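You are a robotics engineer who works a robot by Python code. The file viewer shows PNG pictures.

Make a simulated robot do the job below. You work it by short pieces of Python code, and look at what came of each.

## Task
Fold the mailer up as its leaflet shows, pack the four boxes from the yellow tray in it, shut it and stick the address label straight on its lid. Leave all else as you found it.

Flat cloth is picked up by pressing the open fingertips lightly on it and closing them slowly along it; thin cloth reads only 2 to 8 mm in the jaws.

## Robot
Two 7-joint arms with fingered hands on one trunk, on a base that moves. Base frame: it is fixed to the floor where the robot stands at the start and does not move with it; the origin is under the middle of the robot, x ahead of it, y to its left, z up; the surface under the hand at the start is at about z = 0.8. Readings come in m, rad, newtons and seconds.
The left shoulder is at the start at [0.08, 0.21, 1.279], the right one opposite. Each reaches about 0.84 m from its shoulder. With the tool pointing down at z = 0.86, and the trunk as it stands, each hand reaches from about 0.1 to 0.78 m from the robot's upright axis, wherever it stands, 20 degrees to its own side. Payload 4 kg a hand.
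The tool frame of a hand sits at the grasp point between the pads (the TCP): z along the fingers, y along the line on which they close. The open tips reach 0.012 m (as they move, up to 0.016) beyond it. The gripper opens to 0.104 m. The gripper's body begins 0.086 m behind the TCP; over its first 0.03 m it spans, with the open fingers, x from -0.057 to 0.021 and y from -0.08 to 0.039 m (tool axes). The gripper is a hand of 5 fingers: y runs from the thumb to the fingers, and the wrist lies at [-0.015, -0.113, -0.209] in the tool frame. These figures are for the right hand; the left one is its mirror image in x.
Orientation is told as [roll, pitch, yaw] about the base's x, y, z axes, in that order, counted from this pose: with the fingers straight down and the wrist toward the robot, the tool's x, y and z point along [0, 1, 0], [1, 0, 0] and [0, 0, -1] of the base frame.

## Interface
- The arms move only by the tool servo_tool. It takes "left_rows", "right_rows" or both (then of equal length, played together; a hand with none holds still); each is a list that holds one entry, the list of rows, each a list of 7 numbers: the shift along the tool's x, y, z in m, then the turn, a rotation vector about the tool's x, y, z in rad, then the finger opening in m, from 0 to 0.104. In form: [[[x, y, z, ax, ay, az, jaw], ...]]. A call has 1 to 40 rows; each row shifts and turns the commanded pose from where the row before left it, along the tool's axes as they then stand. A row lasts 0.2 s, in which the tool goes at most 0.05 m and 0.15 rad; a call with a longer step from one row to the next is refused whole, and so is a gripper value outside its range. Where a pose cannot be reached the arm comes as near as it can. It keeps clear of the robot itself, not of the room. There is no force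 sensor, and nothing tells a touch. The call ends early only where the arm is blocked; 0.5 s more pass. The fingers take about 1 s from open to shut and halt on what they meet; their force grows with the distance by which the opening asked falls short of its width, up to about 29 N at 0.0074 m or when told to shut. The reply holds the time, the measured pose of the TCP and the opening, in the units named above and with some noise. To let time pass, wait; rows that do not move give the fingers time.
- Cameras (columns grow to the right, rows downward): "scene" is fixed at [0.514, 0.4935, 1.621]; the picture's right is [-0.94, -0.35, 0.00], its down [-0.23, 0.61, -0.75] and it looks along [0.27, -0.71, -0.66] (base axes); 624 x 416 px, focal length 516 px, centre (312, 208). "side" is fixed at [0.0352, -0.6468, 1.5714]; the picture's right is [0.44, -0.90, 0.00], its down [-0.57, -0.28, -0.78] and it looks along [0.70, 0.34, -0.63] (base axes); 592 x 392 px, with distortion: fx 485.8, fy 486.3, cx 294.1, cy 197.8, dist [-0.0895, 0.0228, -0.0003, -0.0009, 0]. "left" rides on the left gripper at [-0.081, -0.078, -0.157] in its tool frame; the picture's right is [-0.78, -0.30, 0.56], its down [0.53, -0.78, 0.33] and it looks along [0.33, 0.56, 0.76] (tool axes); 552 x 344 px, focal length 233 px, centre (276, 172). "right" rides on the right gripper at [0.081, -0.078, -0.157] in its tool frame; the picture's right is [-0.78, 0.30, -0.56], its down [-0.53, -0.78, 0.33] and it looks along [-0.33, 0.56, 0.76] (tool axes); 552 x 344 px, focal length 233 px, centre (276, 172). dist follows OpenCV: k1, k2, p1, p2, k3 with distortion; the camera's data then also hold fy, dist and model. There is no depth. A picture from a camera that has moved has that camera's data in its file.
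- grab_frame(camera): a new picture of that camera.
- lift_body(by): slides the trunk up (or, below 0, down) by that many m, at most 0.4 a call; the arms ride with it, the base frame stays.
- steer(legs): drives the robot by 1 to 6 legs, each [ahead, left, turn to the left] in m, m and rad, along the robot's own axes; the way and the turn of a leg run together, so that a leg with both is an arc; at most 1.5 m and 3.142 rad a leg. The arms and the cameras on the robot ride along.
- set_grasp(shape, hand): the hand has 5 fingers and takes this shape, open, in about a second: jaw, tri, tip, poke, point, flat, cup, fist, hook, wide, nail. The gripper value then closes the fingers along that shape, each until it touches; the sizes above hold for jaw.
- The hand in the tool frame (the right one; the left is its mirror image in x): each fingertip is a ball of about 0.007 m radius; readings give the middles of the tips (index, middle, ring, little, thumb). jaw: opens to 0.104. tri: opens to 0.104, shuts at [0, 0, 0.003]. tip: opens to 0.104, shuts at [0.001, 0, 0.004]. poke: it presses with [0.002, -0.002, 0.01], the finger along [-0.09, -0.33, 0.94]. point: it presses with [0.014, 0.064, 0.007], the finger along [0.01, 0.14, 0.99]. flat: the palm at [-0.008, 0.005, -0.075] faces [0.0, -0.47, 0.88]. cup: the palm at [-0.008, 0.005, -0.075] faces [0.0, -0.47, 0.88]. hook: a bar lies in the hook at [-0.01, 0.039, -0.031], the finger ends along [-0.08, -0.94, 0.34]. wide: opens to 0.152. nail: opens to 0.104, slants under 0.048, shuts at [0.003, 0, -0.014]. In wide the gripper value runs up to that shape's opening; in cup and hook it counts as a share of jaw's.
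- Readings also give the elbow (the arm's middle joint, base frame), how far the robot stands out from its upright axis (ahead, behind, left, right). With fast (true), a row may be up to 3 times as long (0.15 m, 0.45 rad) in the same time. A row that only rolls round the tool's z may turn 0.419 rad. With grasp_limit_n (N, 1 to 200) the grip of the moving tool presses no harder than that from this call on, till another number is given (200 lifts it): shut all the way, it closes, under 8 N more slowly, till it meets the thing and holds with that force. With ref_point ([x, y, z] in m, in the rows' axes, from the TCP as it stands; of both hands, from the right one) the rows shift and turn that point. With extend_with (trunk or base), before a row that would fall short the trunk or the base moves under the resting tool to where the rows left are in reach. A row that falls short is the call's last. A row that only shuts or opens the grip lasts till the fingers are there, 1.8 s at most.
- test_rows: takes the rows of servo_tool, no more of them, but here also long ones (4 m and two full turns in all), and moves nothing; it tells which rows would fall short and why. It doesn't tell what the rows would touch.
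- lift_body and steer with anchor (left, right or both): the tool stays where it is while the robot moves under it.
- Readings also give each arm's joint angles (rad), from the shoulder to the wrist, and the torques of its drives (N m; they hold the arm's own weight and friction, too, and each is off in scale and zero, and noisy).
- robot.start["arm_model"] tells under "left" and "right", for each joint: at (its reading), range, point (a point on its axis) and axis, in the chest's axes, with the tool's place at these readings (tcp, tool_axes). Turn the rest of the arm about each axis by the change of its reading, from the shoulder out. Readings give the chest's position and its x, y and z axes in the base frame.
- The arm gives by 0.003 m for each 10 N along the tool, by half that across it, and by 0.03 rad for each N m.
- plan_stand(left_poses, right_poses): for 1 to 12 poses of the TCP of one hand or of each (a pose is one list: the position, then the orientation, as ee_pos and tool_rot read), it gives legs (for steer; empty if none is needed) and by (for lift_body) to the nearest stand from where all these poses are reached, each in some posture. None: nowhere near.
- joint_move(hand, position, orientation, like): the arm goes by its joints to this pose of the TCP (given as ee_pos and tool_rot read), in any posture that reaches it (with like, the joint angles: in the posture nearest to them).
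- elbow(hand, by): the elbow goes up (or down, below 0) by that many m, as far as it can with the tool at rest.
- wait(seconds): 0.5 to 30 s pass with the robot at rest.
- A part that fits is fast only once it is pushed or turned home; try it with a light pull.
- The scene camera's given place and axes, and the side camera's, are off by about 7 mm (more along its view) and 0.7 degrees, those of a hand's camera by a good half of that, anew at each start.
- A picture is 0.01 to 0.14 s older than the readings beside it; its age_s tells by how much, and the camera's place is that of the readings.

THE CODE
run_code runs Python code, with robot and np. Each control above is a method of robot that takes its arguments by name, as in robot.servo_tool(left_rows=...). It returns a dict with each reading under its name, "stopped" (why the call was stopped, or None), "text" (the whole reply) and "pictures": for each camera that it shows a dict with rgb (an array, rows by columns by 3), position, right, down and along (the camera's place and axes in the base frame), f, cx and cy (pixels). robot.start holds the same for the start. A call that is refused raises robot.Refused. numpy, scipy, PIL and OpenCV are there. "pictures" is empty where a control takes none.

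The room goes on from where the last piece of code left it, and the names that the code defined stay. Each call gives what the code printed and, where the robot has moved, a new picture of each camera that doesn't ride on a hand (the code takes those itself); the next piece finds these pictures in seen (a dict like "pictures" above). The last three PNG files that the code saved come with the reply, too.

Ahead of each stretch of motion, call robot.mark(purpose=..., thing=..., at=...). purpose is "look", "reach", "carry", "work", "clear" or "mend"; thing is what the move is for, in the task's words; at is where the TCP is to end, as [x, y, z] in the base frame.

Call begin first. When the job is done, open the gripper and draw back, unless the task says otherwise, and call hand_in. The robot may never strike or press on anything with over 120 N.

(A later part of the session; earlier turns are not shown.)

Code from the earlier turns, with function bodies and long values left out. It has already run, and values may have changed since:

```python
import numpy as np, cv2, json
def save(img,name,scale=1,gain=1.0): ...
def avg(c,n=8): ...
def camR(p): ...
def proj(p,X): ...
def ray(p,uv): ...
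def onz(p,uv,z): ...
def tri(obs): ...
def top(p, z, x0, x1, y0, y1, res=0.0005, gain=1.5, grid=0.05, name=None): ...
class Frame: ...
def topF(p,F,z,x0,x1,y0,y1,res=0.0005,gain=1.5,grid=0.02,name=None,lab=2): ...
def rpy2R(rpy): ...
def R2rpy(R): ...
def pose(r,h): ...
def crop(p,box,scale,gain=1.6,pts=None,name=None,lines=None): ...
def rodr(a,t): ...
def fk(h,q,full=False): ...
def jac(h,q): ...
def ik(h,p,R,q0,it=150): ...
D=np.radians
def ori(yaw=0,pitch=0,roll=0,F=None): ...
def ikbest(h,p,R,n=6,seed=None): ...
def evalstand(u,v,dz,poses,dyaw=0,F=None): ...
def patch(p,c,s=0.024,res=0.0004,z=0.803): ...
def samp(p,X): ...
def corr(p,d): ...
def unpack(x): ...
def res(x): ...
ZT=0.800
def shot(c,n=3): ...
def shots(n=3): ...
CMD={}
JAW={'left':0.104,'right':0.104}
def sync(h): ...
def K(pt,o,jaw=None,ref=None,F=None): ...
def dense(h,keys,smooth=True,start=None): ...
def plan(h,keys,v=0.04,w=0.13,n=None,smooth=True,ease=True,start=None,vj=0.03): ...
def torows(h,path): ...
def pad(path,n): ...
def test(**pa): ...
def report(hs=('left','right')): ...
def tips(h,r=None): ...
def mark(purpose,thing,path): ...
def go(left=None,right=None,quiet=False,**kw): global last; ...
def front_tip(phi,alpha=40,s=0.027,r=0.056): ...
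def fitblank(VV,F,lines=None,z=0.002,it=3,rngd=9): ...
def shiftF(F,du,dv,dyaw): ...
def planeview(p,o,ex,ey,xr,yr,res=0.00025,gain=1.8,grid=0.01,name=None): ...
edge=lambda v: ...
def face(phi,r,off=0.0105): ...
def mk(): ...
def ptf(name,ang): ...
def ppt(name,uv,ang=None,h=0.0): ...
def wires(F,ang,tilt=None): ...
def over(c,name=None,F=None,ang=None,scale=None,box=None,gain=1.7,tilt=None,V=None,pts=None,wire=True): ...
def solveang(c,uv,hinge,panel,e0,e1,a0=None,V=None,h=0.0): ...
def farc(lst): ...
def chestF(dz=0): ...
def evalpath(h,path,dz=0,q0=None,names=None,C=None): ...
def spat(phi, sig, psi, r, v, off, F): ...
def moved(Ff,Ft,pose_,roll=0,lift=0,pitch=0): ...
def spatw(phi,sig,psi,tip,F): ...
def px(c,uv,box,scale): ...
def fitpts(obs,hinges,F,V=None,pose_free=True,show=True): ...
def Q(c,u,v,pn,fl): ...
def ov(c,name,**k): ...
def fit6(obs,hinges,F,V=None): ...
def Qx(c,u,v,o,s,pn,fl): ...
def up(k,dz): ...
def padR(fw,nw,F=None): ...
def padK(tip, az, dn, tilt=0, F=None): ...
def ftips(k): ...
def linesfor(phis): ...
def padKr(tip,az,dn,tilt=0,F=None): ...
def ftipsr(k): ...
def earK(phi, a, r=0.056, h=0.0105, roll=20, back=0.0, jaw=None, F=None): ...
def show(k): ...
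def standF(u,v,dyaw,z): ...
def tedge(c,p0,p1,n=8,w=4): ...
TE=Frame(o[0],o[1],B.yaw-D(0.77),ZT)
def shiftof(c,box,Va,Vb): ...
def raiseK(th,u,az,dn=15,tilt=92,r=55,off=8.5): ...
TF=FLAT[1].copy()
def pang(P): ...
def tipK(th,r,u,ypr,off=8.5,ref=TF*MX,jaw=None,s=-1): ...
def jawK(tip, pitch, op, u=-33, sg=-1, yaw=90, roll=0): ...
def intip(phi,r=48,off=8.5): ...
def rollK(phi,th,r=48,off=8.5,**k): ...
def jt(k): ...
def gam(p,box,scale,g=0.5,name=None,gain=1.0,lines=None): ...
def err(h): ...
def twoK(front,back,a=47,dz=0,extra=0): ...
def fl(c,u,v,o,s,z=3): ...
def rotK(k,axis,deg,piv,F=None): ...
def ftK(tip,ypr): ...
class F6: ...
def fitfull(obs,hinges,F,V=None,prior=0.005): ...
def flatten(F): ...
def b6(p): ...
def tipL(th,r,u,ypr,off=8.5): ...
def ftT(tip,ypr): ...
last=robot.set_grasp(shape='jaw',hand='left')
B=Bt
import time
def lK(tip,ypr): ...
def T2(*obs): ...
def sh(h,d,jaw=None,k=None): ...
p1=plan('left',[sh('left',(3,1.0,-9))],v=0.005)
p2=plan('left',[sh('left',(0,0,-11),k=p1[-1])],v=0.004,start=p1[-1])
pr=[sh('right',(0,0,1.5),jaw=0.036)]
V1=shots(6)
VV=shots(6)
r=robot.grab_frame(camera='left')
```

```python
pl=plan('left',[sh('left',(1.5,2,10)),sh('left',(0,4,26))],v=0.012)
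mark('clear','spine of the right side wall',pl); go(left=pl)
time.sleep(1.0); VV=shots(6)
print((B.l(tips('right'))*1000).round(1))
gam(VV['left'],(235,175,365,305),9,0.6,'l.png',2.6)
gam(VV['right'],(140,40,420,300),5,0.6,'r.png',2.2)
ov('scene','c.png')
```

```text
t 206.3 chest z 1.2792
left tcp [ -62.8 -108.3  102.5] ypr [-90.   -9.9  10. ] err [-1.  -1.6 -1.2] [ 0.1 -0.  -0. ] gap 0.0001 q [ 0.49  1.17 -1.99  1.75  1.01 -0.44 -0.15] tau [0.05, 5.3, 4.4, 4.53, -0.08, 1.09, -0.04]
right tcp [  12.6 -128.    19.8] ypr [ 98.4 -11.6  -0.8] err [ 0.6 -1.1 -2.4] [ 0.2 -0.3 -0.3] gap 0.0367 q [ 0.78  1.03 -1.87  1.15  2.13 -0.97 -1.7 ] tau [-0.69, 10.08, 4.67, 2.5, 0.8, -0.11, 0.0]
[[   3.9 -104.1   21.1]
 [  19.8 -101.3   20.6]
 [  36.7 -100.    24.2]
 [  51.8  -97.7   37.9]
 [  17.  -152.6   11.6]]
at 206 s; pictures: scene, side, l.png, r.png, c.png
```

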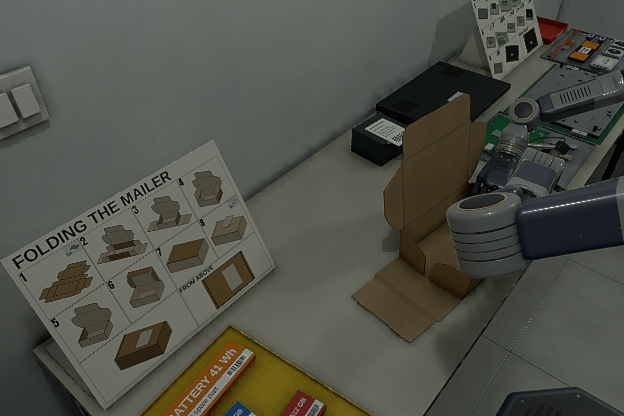

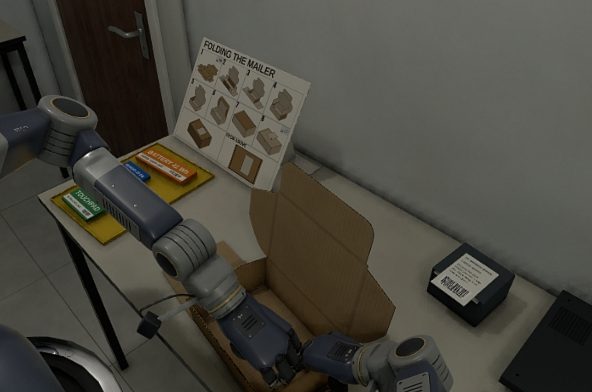

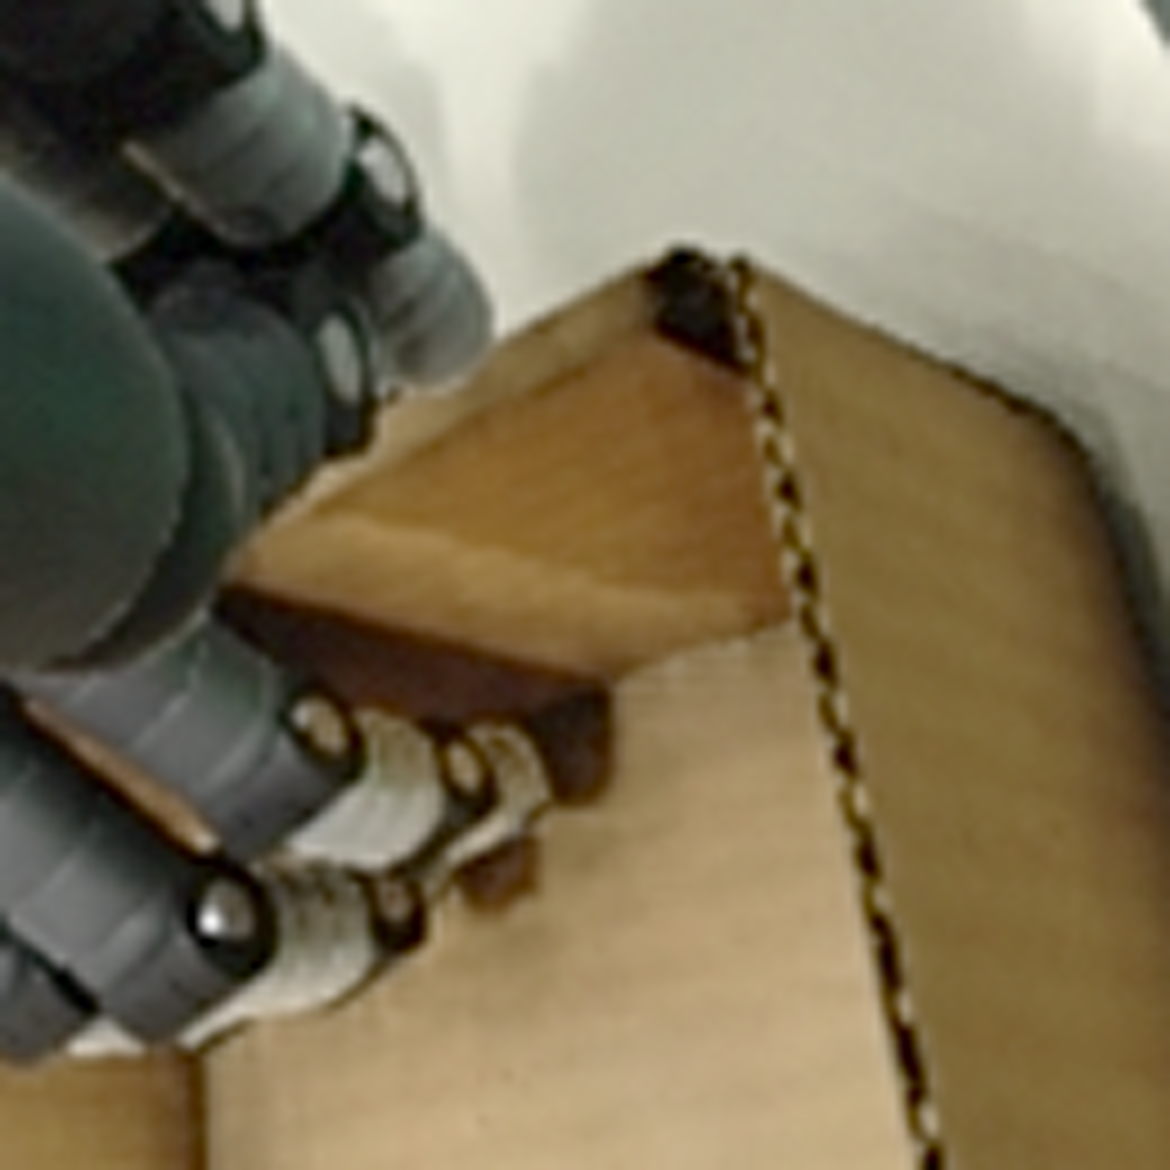

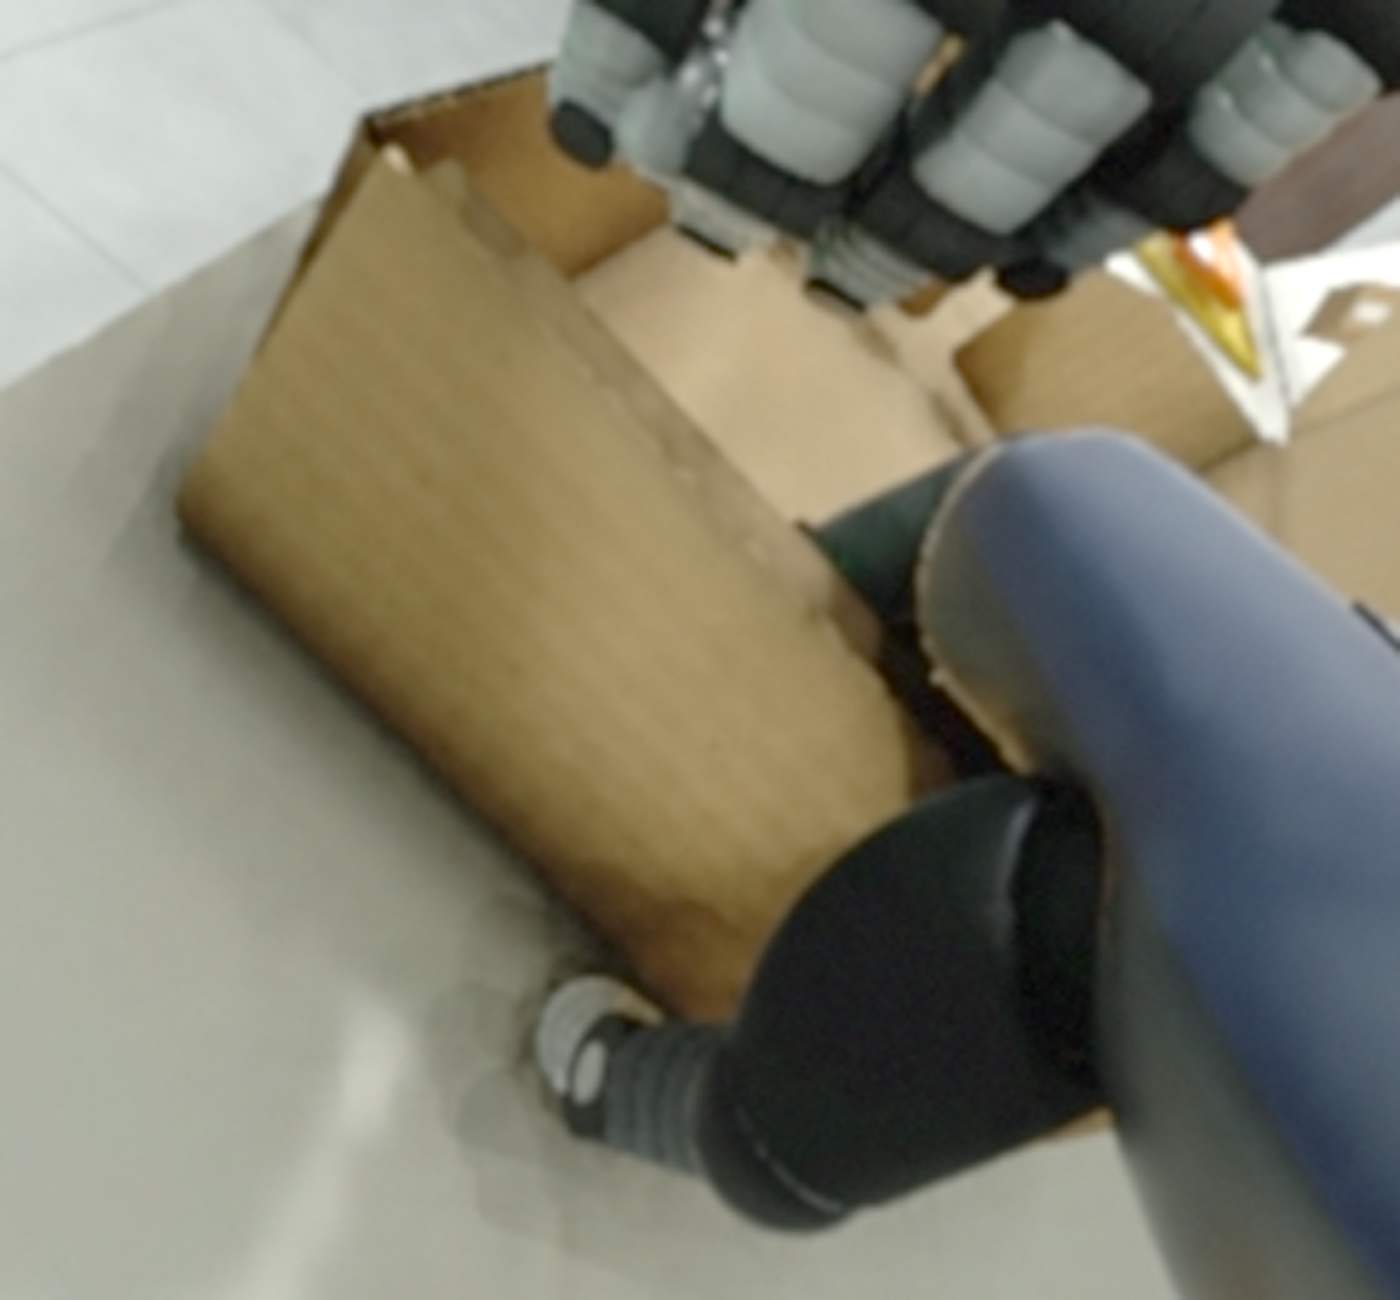

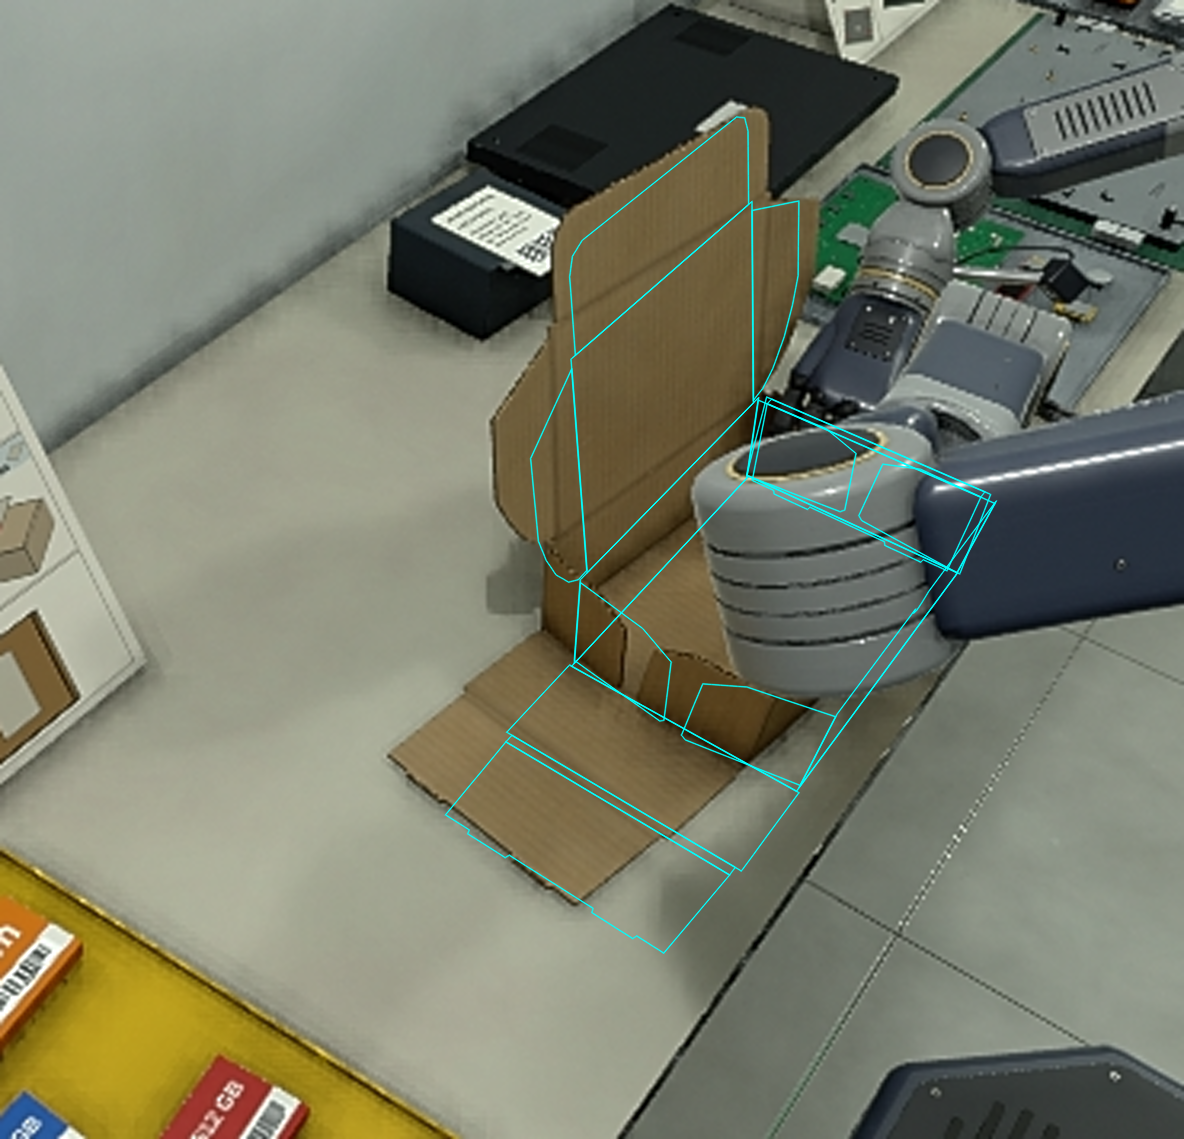

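```python
obs=[Q('scene',388,756,'inL',(75.5,280)),Q('scene',577,905,'inL',(-75.5,280)),Q('scene',465,690,'outL',(83,201.2)),Q('scene',541,630,'floor',(81.3,125.7)),
Q('scene',624,685,'ebL',(85,198)),Q('scene',627,630,'ebL',(139,199)),Q('scene',657,652,'efL',(-139,199)),Q('scene',638,697,'efL',(-85,198)),Q('scene',492,422,'dL',(287,180)),Q('scene',818,200,'dR',(287,-180)),
Qx('right',180,520,(140,40),5,'outR',(-83,-125.7)),Qx('right',390,150,(140,40),5,'outR',(-83,-201.2)),Qx('right',367,120,(140,40),5,'front',(-156.5,-122.4)),
Qx('left',685,250,(235,175),9,'outR',(-83,-201.2)),Qx('left',738,260,(235,175),9,'front',(-156.5,-122.4))]
Bold=B
B=fitpts(obs,['front','back','lid','efL','ebL','outR'],B)
print(TE.l(B.o)*1000,np.degrees(B.yaw-TE.yaw))
ov('side','s.png'); ov('scene','c.png'); ov('right','r.png'); report()
```

```text
shift [17.8 -1.6] -7.25 {'front': 83.5, 'back': 84.9, 'lid': -5.7, 'efL': 79.2, 'ebL': 81.6, 'outR': 89.4} res [0.6 0.7 0.8 0.6 0.8 0.8 1.1 1.3 1.1 1.3 2.4 0.6 2.9 3.4 1.9]
[129.83026548  14.37403057   0.        ] -7.2486415211774125
left tcp [ -66.5 -116.   102.5] ypr [-82.8  -9.9  10. ] err [-0.8 -1.7 -1.2] [ 0.1 -0.  -0. ] gap 0.0001 q [ 0.49  1.17 -1.99  1.75  1.01 -0.44 -0.15] tau [0.05, 5.3, 4.4, 4.53, -0.08, 1.09, -0.04]
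right tcp [  10.8 -126.    19.8] ypr [105.6 -11.6  -0.8] err [ 0.7 -1.  -2.4] [ 0.3 -0.3 -0.3] gap 0.0367 q [ 0.78  1.03 -1.87  1.15  2.13 -0.97 -1.7 ] tau [-0.69, 10.08, 4.67, 2.5, 0.8, -0.11, 0.0]
at 206 s; pictures: s.png, c.png, r.png
```

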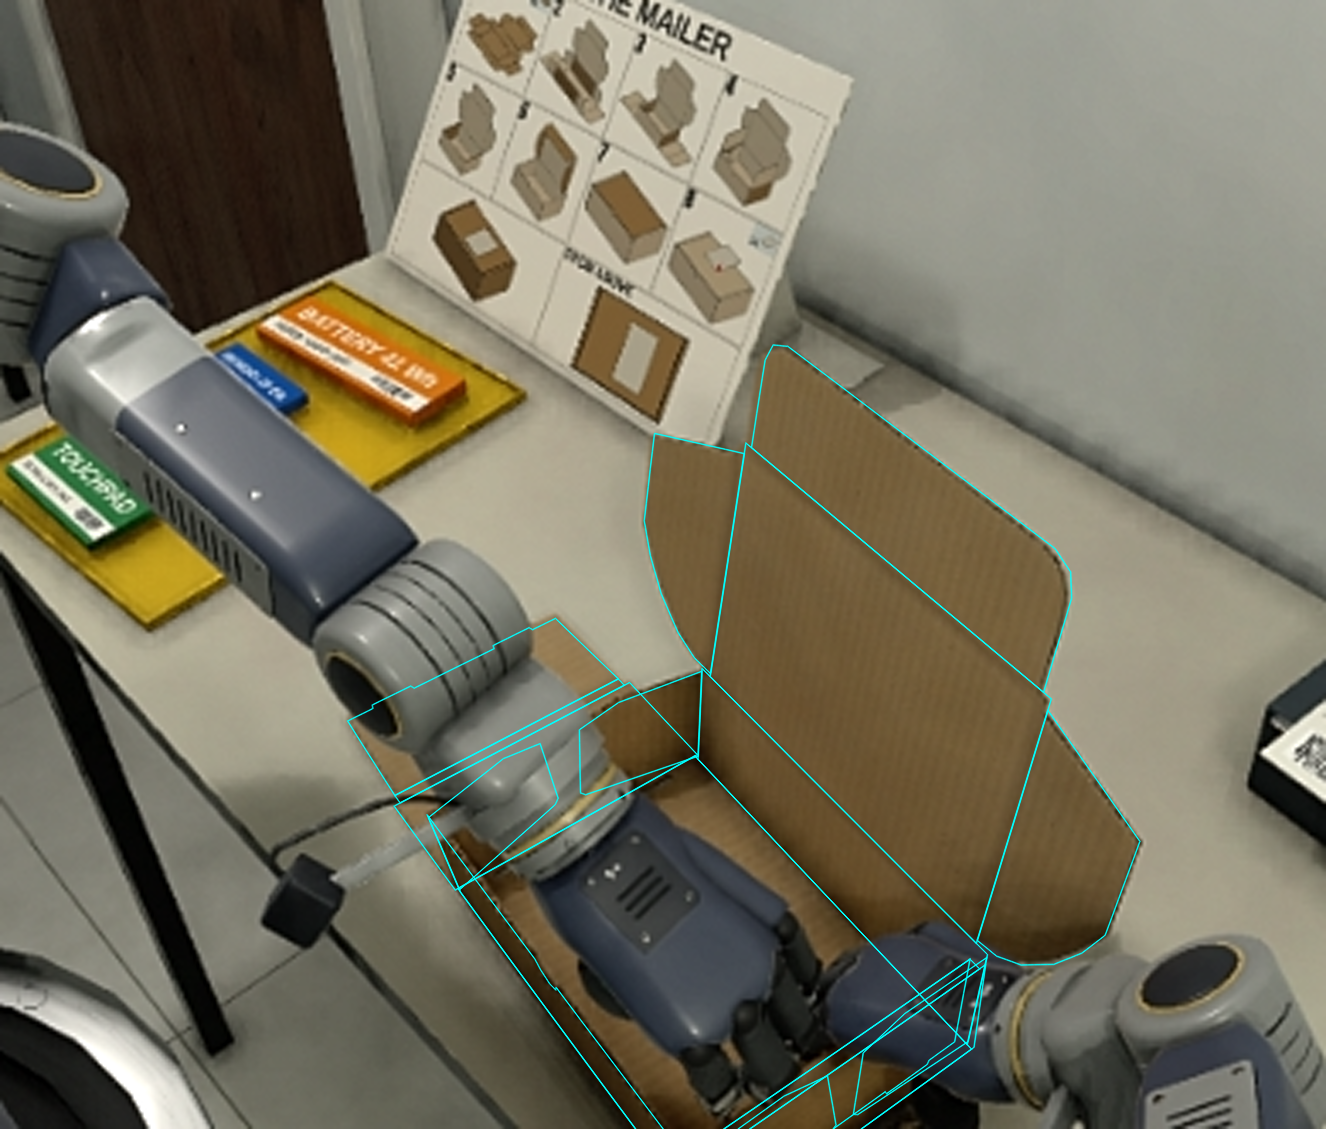

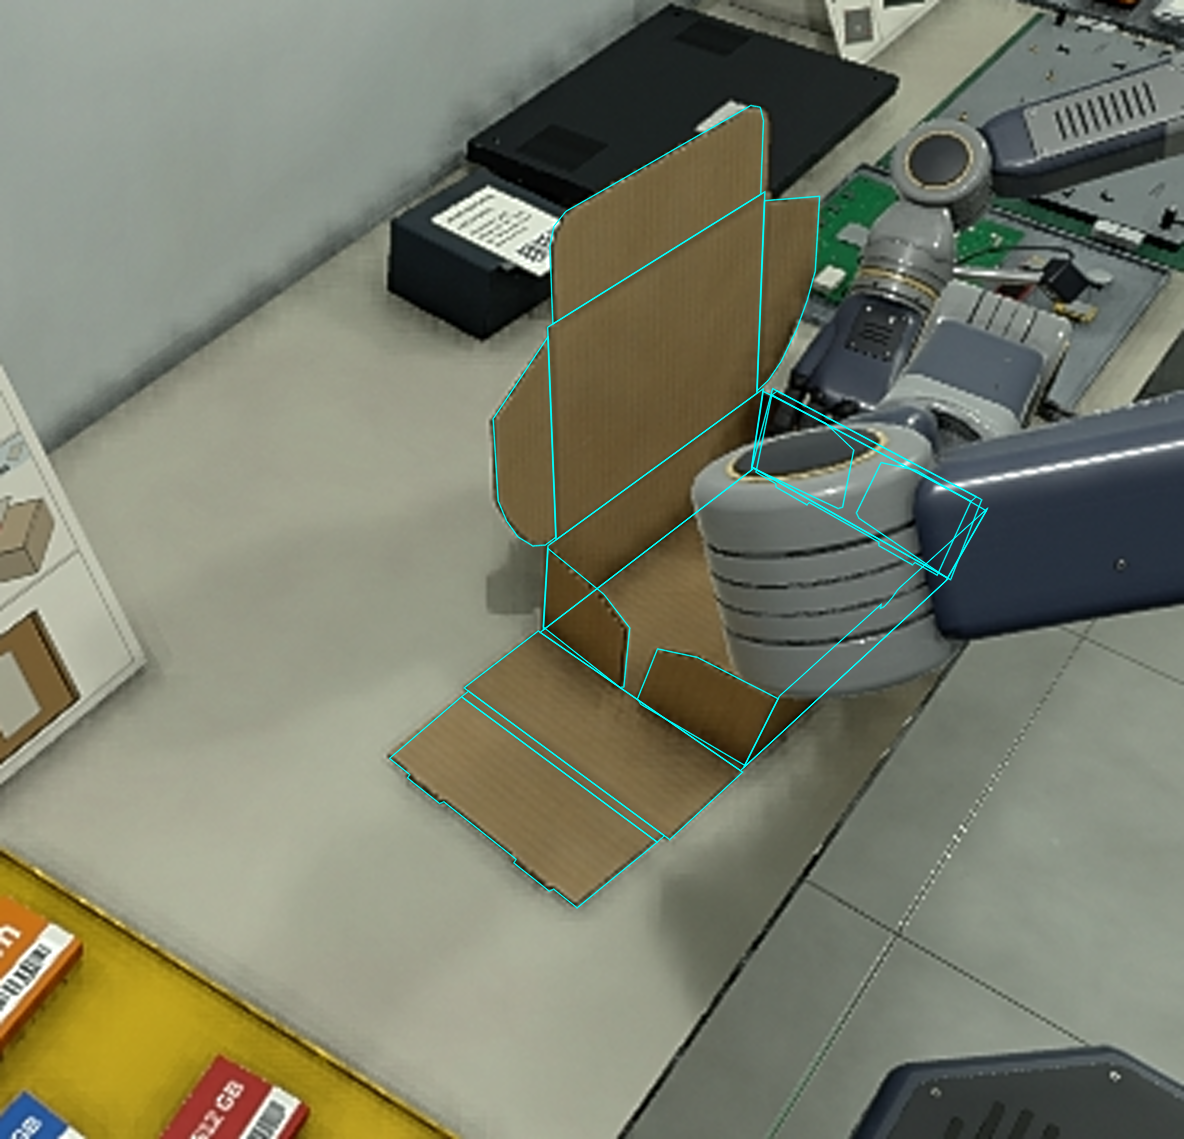

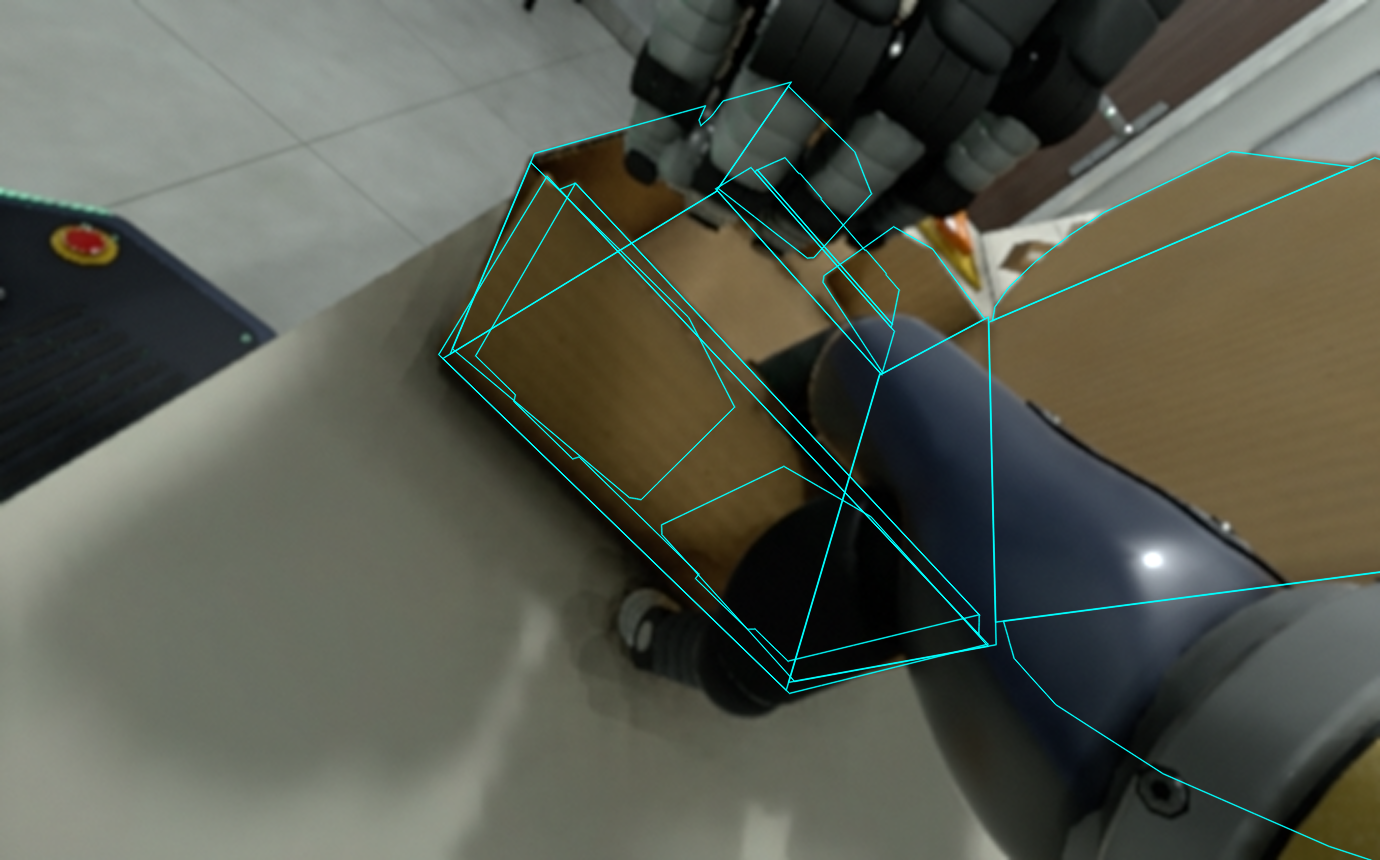

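```python
C=chestF()
print('chest in TE',TE.l(C.o).round(3))
for n,p in dict(bat=(0.845,0.135),mem=(0.77,0.19),sto=(0.685,0.14),tp=(0.62,0.21),label=(0.72,-0.66)).items(): print(n,TE.l(np.array([*p,0.82])).round(3))
print(TF)
B2=Frame(*TE.w(np.array([0.118,0.016,0]))[:2],TE.yaw+D(2),ZT)
Bs=B; B=B2
ks=[ftK((-47,303,19),(-80,-10,0)),ftK((-48,258,13),(-80,-10,0)),tipL(20,136,-48,(-81,-12,3)),tipL(42,128,-41,(-87,-18,10)),tipL(62,128,-35,(-90,-20,8)),tipL(88,128,-22,(-88,-30,0)),jawK((-22,112),-38,.104,sg=1),jawK(intip(45),-48,.098,sg=1),rollK(100,(-10,43),sg=1),rollK(160,(-10,30),sg=1),K((0.012,0.127,0.023),(-98.5,-11,0))]
B=Bs
kb=[K(TE.l(np.array([0.845,0.135,0.815])),(0,0,0),F=TE),K(TE.l(np.array([0.62,0.21,0.815])),(0,0,0),F=TE),K((0.15,0.016,0.02),(0,0,0),F=TE),K((0.085,-0.03,0.04),(0,0,0),F=TE)]
for s in (0.13,0.2):
    C2=Frame(*(C.o[:2]+TE.R[:2,1]*s),C.yaw,C.o[2]); print('shift',s)
    evalpath('left',ks,C=C2); evalpath('left',kb,C=C2)
```

```text
chest in TE [-0.314 -0.014  0.479]
bat [0.306 0.615 0.02 ]
mem [0.217 0.642 0.02 ]
sto [0.154 0.566 0.02 ]
tp [0.069 0.61  0.02 ]
label [ 0.456 -0.176  0.02 ]
[ 0.01    0.1065 -0.02  ]
shift 0.13
0     err 0.000 0.00 marg 0.16 j6 [ 0.92  0.21 -0.22  1.25  0.77 -1.85 -2.01] elb [ 0.1   0.25 -0.3 ] wr [ 0.33  0.44 -0.31] wr_h 0.167
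1     err 0.000 0.00 marg 0.24 j6 [ 1.03  0.12 -0.44  1.33  0.81 -1.76 -1.94] elb [ 0.08  0.23 -0.3 ] wr [ 0.33  0.4  -0.32] wr_h 0.161
2     err 0.000 0.00 marg 0.20 j6 [ 1.07  0.11 -0.45  1.41  0.85 -1.81 -1.94] elb [ 0.08  0.23 -0.3 ] wr [ 0.32  0.4  -0.3 ] wr_h 0.179
3     err 0.000 0.00 marg 0.21 j6 [ 1.09  0.11 -0.55  1.45  1.   -1.8  -1.97] elb [ 0.08  0.23 -0.3 ] wr [ 0.33  0.39 -0.29] wr_h 0.191
4     err 0.000 0.00 marg 0.26 j6 [ 1.23  0.19 -0.88  1.48  1.15 -1.75 -1.8 ] elb [ 0.08  0.26 -0.3 ] wr [ 0.36  0.36 -0.27] wr_h 0.212
5     err 0.000 0.00 marg 0.47 j6 [ 1.23  0.33 -1.21  1.34  1.48 -1.54 -1.66] elb [ 0.09  0.3  -0.29] wr [ 0.39  0.32 -0.3 ] wr_h 0.183
6     err 0.000 0.00 marg 0.49 j6 [ 1.18  0.38 -1.24  1.29  1.67 -1.52 -1.7 ] elb [ 0.1   0.32 -0.28] wr [ 0.4   0.31 -0.31] wr_h 0.174
7     err 0.000 0.00 marg 0.52 j6 [ 0.95  0.27 -1.05  1.2   1.74 -1.49 -1.79] elb [ 0.11  0.28 -0.29] wr [ 0.4   0.26 -0.34] wr_h 0.140
8     err 0.000 0.00 marg 0.70 j6 [ 0.88  0.28 -1.14  1.38  1.45 -1.3  -1.54] elb [ 0.11  0.28 -0.29] wr [ 0.4   0.21 -0.29] wr_h 0.187
9     err 0.000 0.00 marg 0.79 j6 [ 0.78  0.41 -1.3   1.48  1.11 -1.22 -1.16] elb [ 0.15  0.31 -0.28] wr [ 0.41  0.16 -0.25] wr_h 0.228
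10    err 0.000 0.00 marg 0.78 j6 [ 0.57  0.61 -1.19  1.16  1.41 -1.23 -1.44] elb [ 0.21  0.32 -0.25] wr [ 0.47  0.17 -0.27] wr_h 0.207
0     err 0.000 0.00 marg 0.32 j4 [ 0.55  0.95  0.32  0.35  0.25 -0.83 -0.94] elb [ 0.28  0.33 -0.19] wr [ 0.51  0.51 -0.25] wr_h 0.224
1     err 0.000 0.00 marg 0.68 j6 [ 0.72  0.27  0.35  1.39  0.48 -1.33 -1.12] elb [ 0.13  0.25 -0.29] wr [ 0.27  0.51 -0.25] wr_h 0.224
2     err 0.000 0.00 marg 0.75 j6 [-0.39  0.49 -0.7   1.19 -0.26 -1.26  1.12] elb [ 0.2   0.17 -0.27] wr [ 0.35 -0.09 -0.25] wr_h 0.229
3     err 0.000 0.00 marg 0.60 j6 [-0.7   0.46 -0.5   1.25 -0.38 -1.41  1.19] elb [ 0.17  0.14 -0.28] wr [ 0.28 -0.13 -0.23] wr_h 0.249
shift 0.2
0     err 0.000 0.00 marg 0.23 j6 [ 0.38  0.06  0.21  1.4   0.75 -1.77 -1.92] elb [ 0.08  0.21 -0.3 ] wr [ 0.33  0.37 -0.31] wr_h 0.167
1     err 0.000 0.00 marg 0.35 j6 [ 0.27 -0.01  0.17  1.45  0.79 -1.65 -1.82] elb [ 0.06  0.2  -0.3 ] wr [ 0.33  0.33 -0.32] wr_h 0.161
2     err 0.000 0.00 marg 0.33 j6 [ 0.19 -0.03  0.26  1.53  0.84 -1.68 -1.83] elb [ 0.05  0.2  -0.3 ] wr [ 0.32  0.33 -0.3 ] wr_h 0.179
3     err 0.000 0.00 marg 0.34 j6 [ 0.1  -0.02  0.29  1.56  0.97 -1.67 -1.87] elb [ 0.05  0.2  -0.3 ] wr [ 0.33  0.32 -0.29] wr_h 0.191
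4     err 0.000 0.00 marg 0.32 j6 [ 0.21  0.05  0.07  1.57  1.   -1.69 -1.75] elb [ 0.07  0.21 -0.3 ] wr [ 0.36  0.29 -0.27] wr_h 0.212
5     err 0.000 0.00 marg 0.43 j6 [ 0.39  0.12 -0.3   1.4   1.2  -1.58 -1.63] elb [ 0.09  0.22 -0.3 ] wr [ 0.39  0.25 -0.3 ] wr_h 0.183
6     err 0.000 0.00 marg 0.49 j6 [ 0.65  0.17 -0.66  1.34  1.42 -1.52 -1.65] elb [ 0.1   0.24 -0.3 ] wr [ 0.4   0.24 -0.31] wr_h 0.174
7     err 0.000 0.00 marg 0.65 j6 [ 0.56  0.2  -0.76  1.22  1.66 -1.36 -1.76] elb [ 0.11  0.25 -0.3 ] wr [ 0.4   0.19 -0.34] wr_h 0.140
8     err 0.000 0.00 marg 0.85 j6 [ 0.5   0.26 -0.92  1.35  1.38 -1.16 -1.47] elb [ 0.13  0.26 -0.29] wr [ 0.4   0.14 -0.29] wr_h 0.187
9     err 0.000 0.00 marg 0.88 j6 [ 0.42  0.41 -1.11  1.41  1.02 -1.12 -1.03] elb [ 0.17  0.27 -0.28] wr [ 0.4   0.09 -0.25] wr_h 0.228
10    err 0.000 0.00 marg 0.86 j6 [ 0.31  0.6  -1.05  1.1   1.34 -1.14 -1.34] elb [ 0.23  0.28 -0.25] wr [ 0.47  0.1  -0.27] wr_h 0.207
0     err 0.000 0.00 marg 0.66 j4 [ 0.38  0.75  0.29  0.69  0.22 -0.91 -0.75] elb [ 0.26  0.28 -0.23] wr [ 0.51  0.44 -0.25] wr_h 0.224
1     err 0.000 0.00 marg 0.75 j6 [ 0.5   0.07  0.39  1.59  0.49 -1.26 -0.96] elb [ 0.08  0.21 -0.3 ] wr [ 0.27  0.44 -0.25] wr_h 0.224
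2     err 0.000 0.00 marg 0.77 j6 [-0.62  0.68 -0.67  0.91 -0.21 -1.24  1.26] elb [ 0.23  0.12 -0.24] wr [ 0.35 -0.16 -0.25] wr_h 0.229
3     err 0.000 0.00 marg 0.63 j6 [-0.84  0.68 -0.54  0.94 -0.29 -1.38  1.34] elb [ 0.2   0.09 -0.24] wr [ 0.28 -0.2  -0.23] wr_h 0.249
at 206 s; pictures: none, as the robot has not moved
```

```python
pe=pose(last,'left')[0]+TE.R[:,1]*0.13
robot.mark(purpose='reach',thing='left side panel of the mailer',at=[round(float(a),4) for a in pe])
last=robot.steer(legs=[[0,0.13,0]],anchor='right'); print(last['stopped']); print([l for l in last['text'].split('\n') if l.startswith(('robot x','chest'))])
sync('left'); sync('right'); report()
time.sleep(0.6); VV=shots(3); ov('scene','c.png'); ov('left','l.png'); ov('right','r.png')
```

```text
None
['robot x, y, heading: [0.0881, -0.1278, -0.345]', 'chest position: [0.0923, -0.127, 1.2798]', 'chest axes: [[0.9423, -0.3347, -0.0026], [0.3347, 0.9423, 0.0007], [0.0022, -0.0016, 1.0]]']
left tcp [-83.1  14.2 101.9] ypr [-82.8  -9.8  10.1] err [0. 0. 0.] [0. 0. 0.] gap 0.0001 q [ 0.49  1.17 -1.99  1.75  1.01 -0.44 -0.15] tau [0.35, 5.4, 4.97, 4.75, -0.11, 1.16, -0.02]
right tcp [  10.5 -126.5   19.6] ypr [105.6 -11.6  -0.8] err [0. 0. 0.] [0. 0. 0.] gap 0.0368 q [ 0.98  1.07 -1.86  0.99  2.18 -1.23 -1.95] tau [-0.51, 11.67, 4.39, 2.16, 0.85, -0.32, 0.03]
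at 210 s; pictures: scene, side, c.png, l.png, r.png
```

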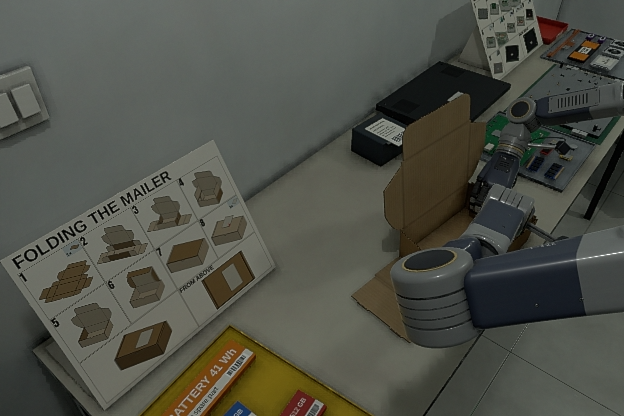

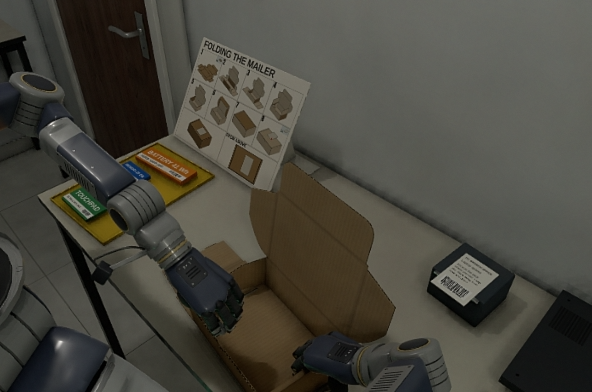

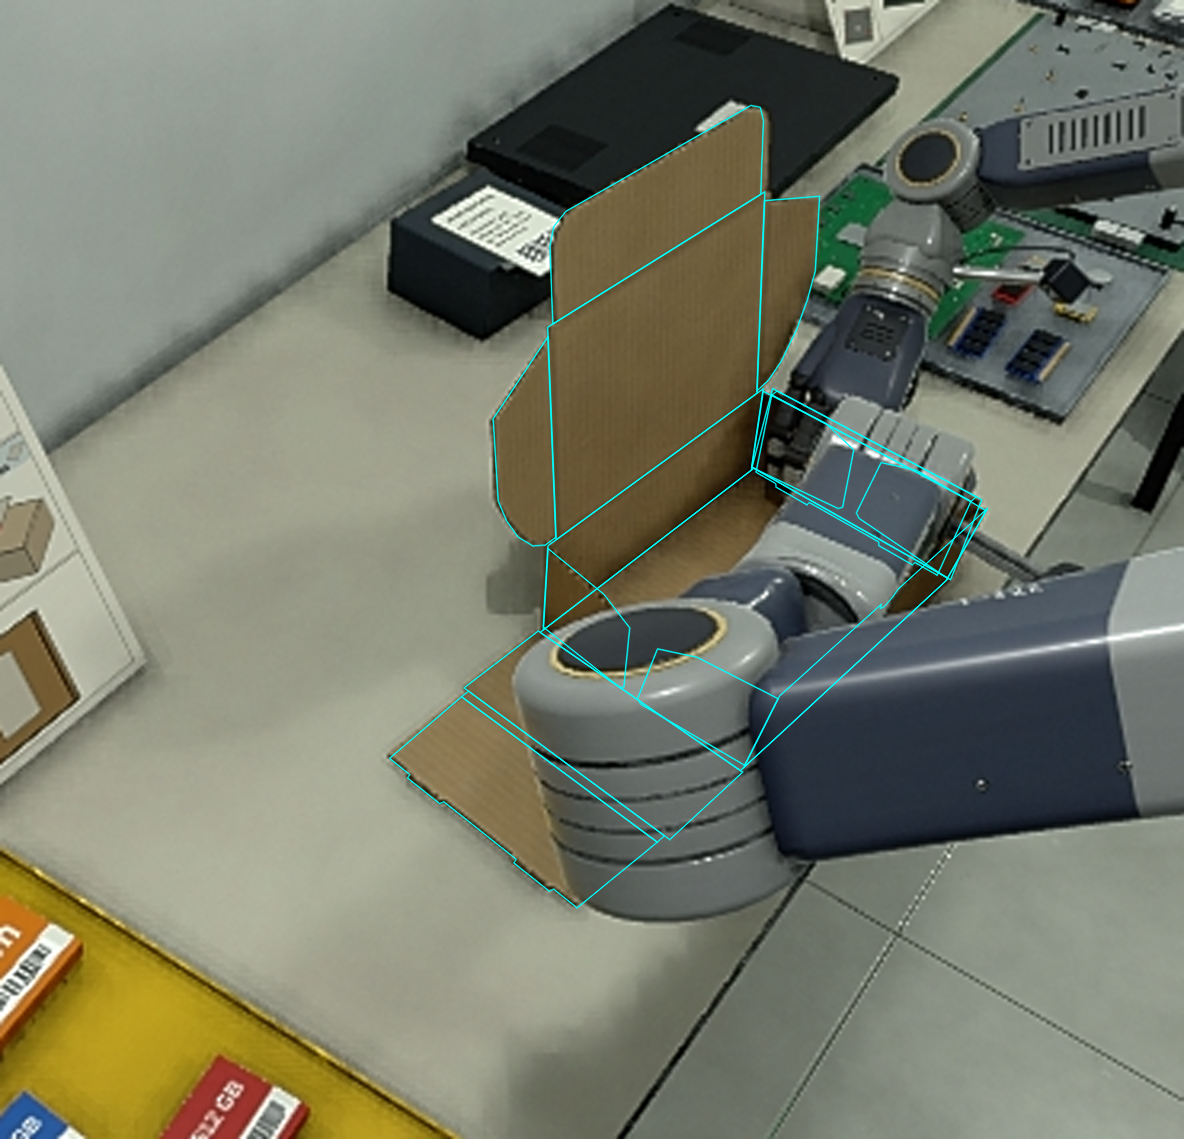

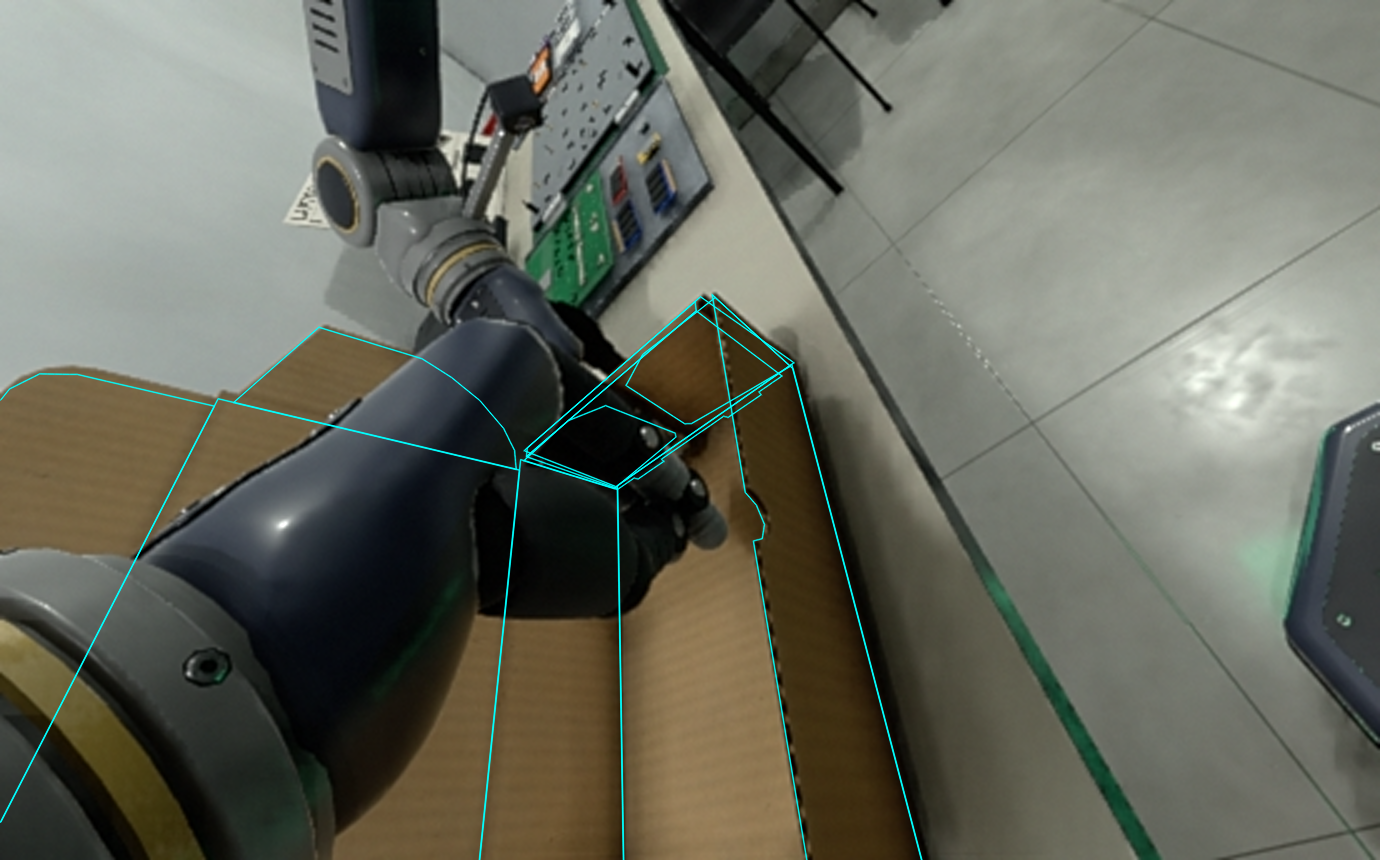

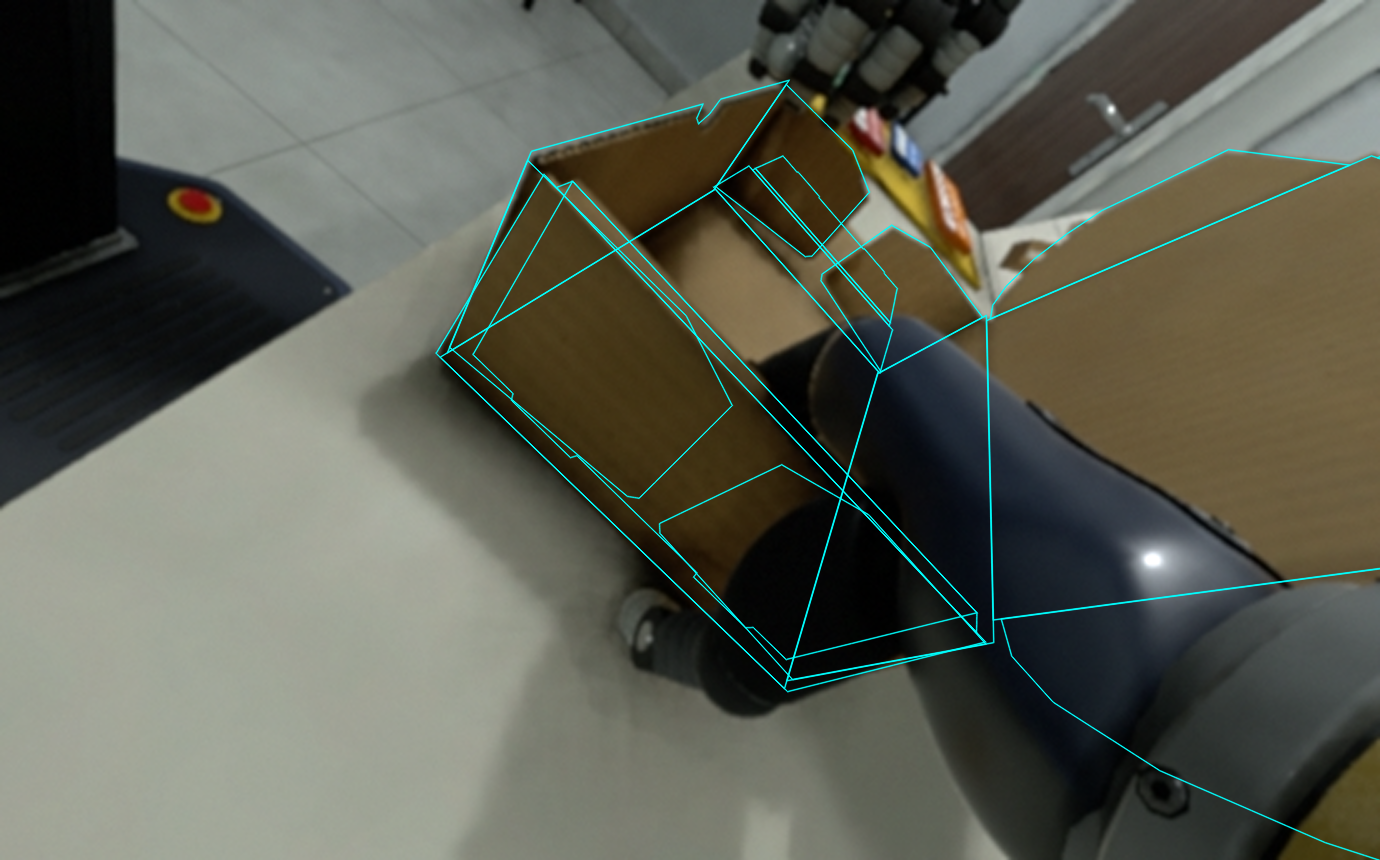

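```python
pl=plan('left',[K((-0.075,0.12,0.118),(-80,-10,6),jaw=0.03),K((-0.075,0.27,0.115),(-76,-10,2),jaw=0.09)],v=0.045)
pr=plan('right',[sh('right',(0,0,2),jaw=0.0)],vj=0.012)
test(left=pl,right=pr)
mark('reach','left side panel of the mailer',pl); go(left=pl,right=pr,quiet=True)
last=robot.set_grasp(shape='flat',hand='left'); JAW['left']=0.104; report()
time.sleep(0.6); VV=shots(3); ov('scene','c.png'); ov('side','s.png'); ov('right','r.png')
print((B.l(tips('right'))*1000).round(1))
```

```text
left 7 every row is in reach
right 4 every row is in reach
left tcp [-75.5 271.  116.6] ypr [-76.3 -10.3   1.9] err [-0.5  1.   1.6] [-0.3  0.  -0.4] gap 0.0 q [ 1.22  1.26 -1.94  1.64  2.07 -0.85 -1.4 ] tau [-0.01, 5.51, 4.45, 3.55, 0.81, 0.29, -0.01]
right tcp [  10.1 -124.2   23.8] ypr [105.5 -11.5  -0.7] err [-0.4  2.3  2.2] [-0.2  0.1 -0.1] gap 0.0096 q [ 0.98  1.07 -1.86  1.    2.18 -1.23 -1.94] tau [-0.52, 11.68, 4.53, 2.2, 0.92, -0.38, 0.03]
[[   0.3 -111.9   23.6]
 [  18.7 -112.1   21.7]
 [  35.8 -110.2   25.7]
 [  49.8 -106.4   37.8]
 [  11.5 -131.7   20.4]]
at 214 s; pictures: scene, side, c.png, s.png, r.png
```

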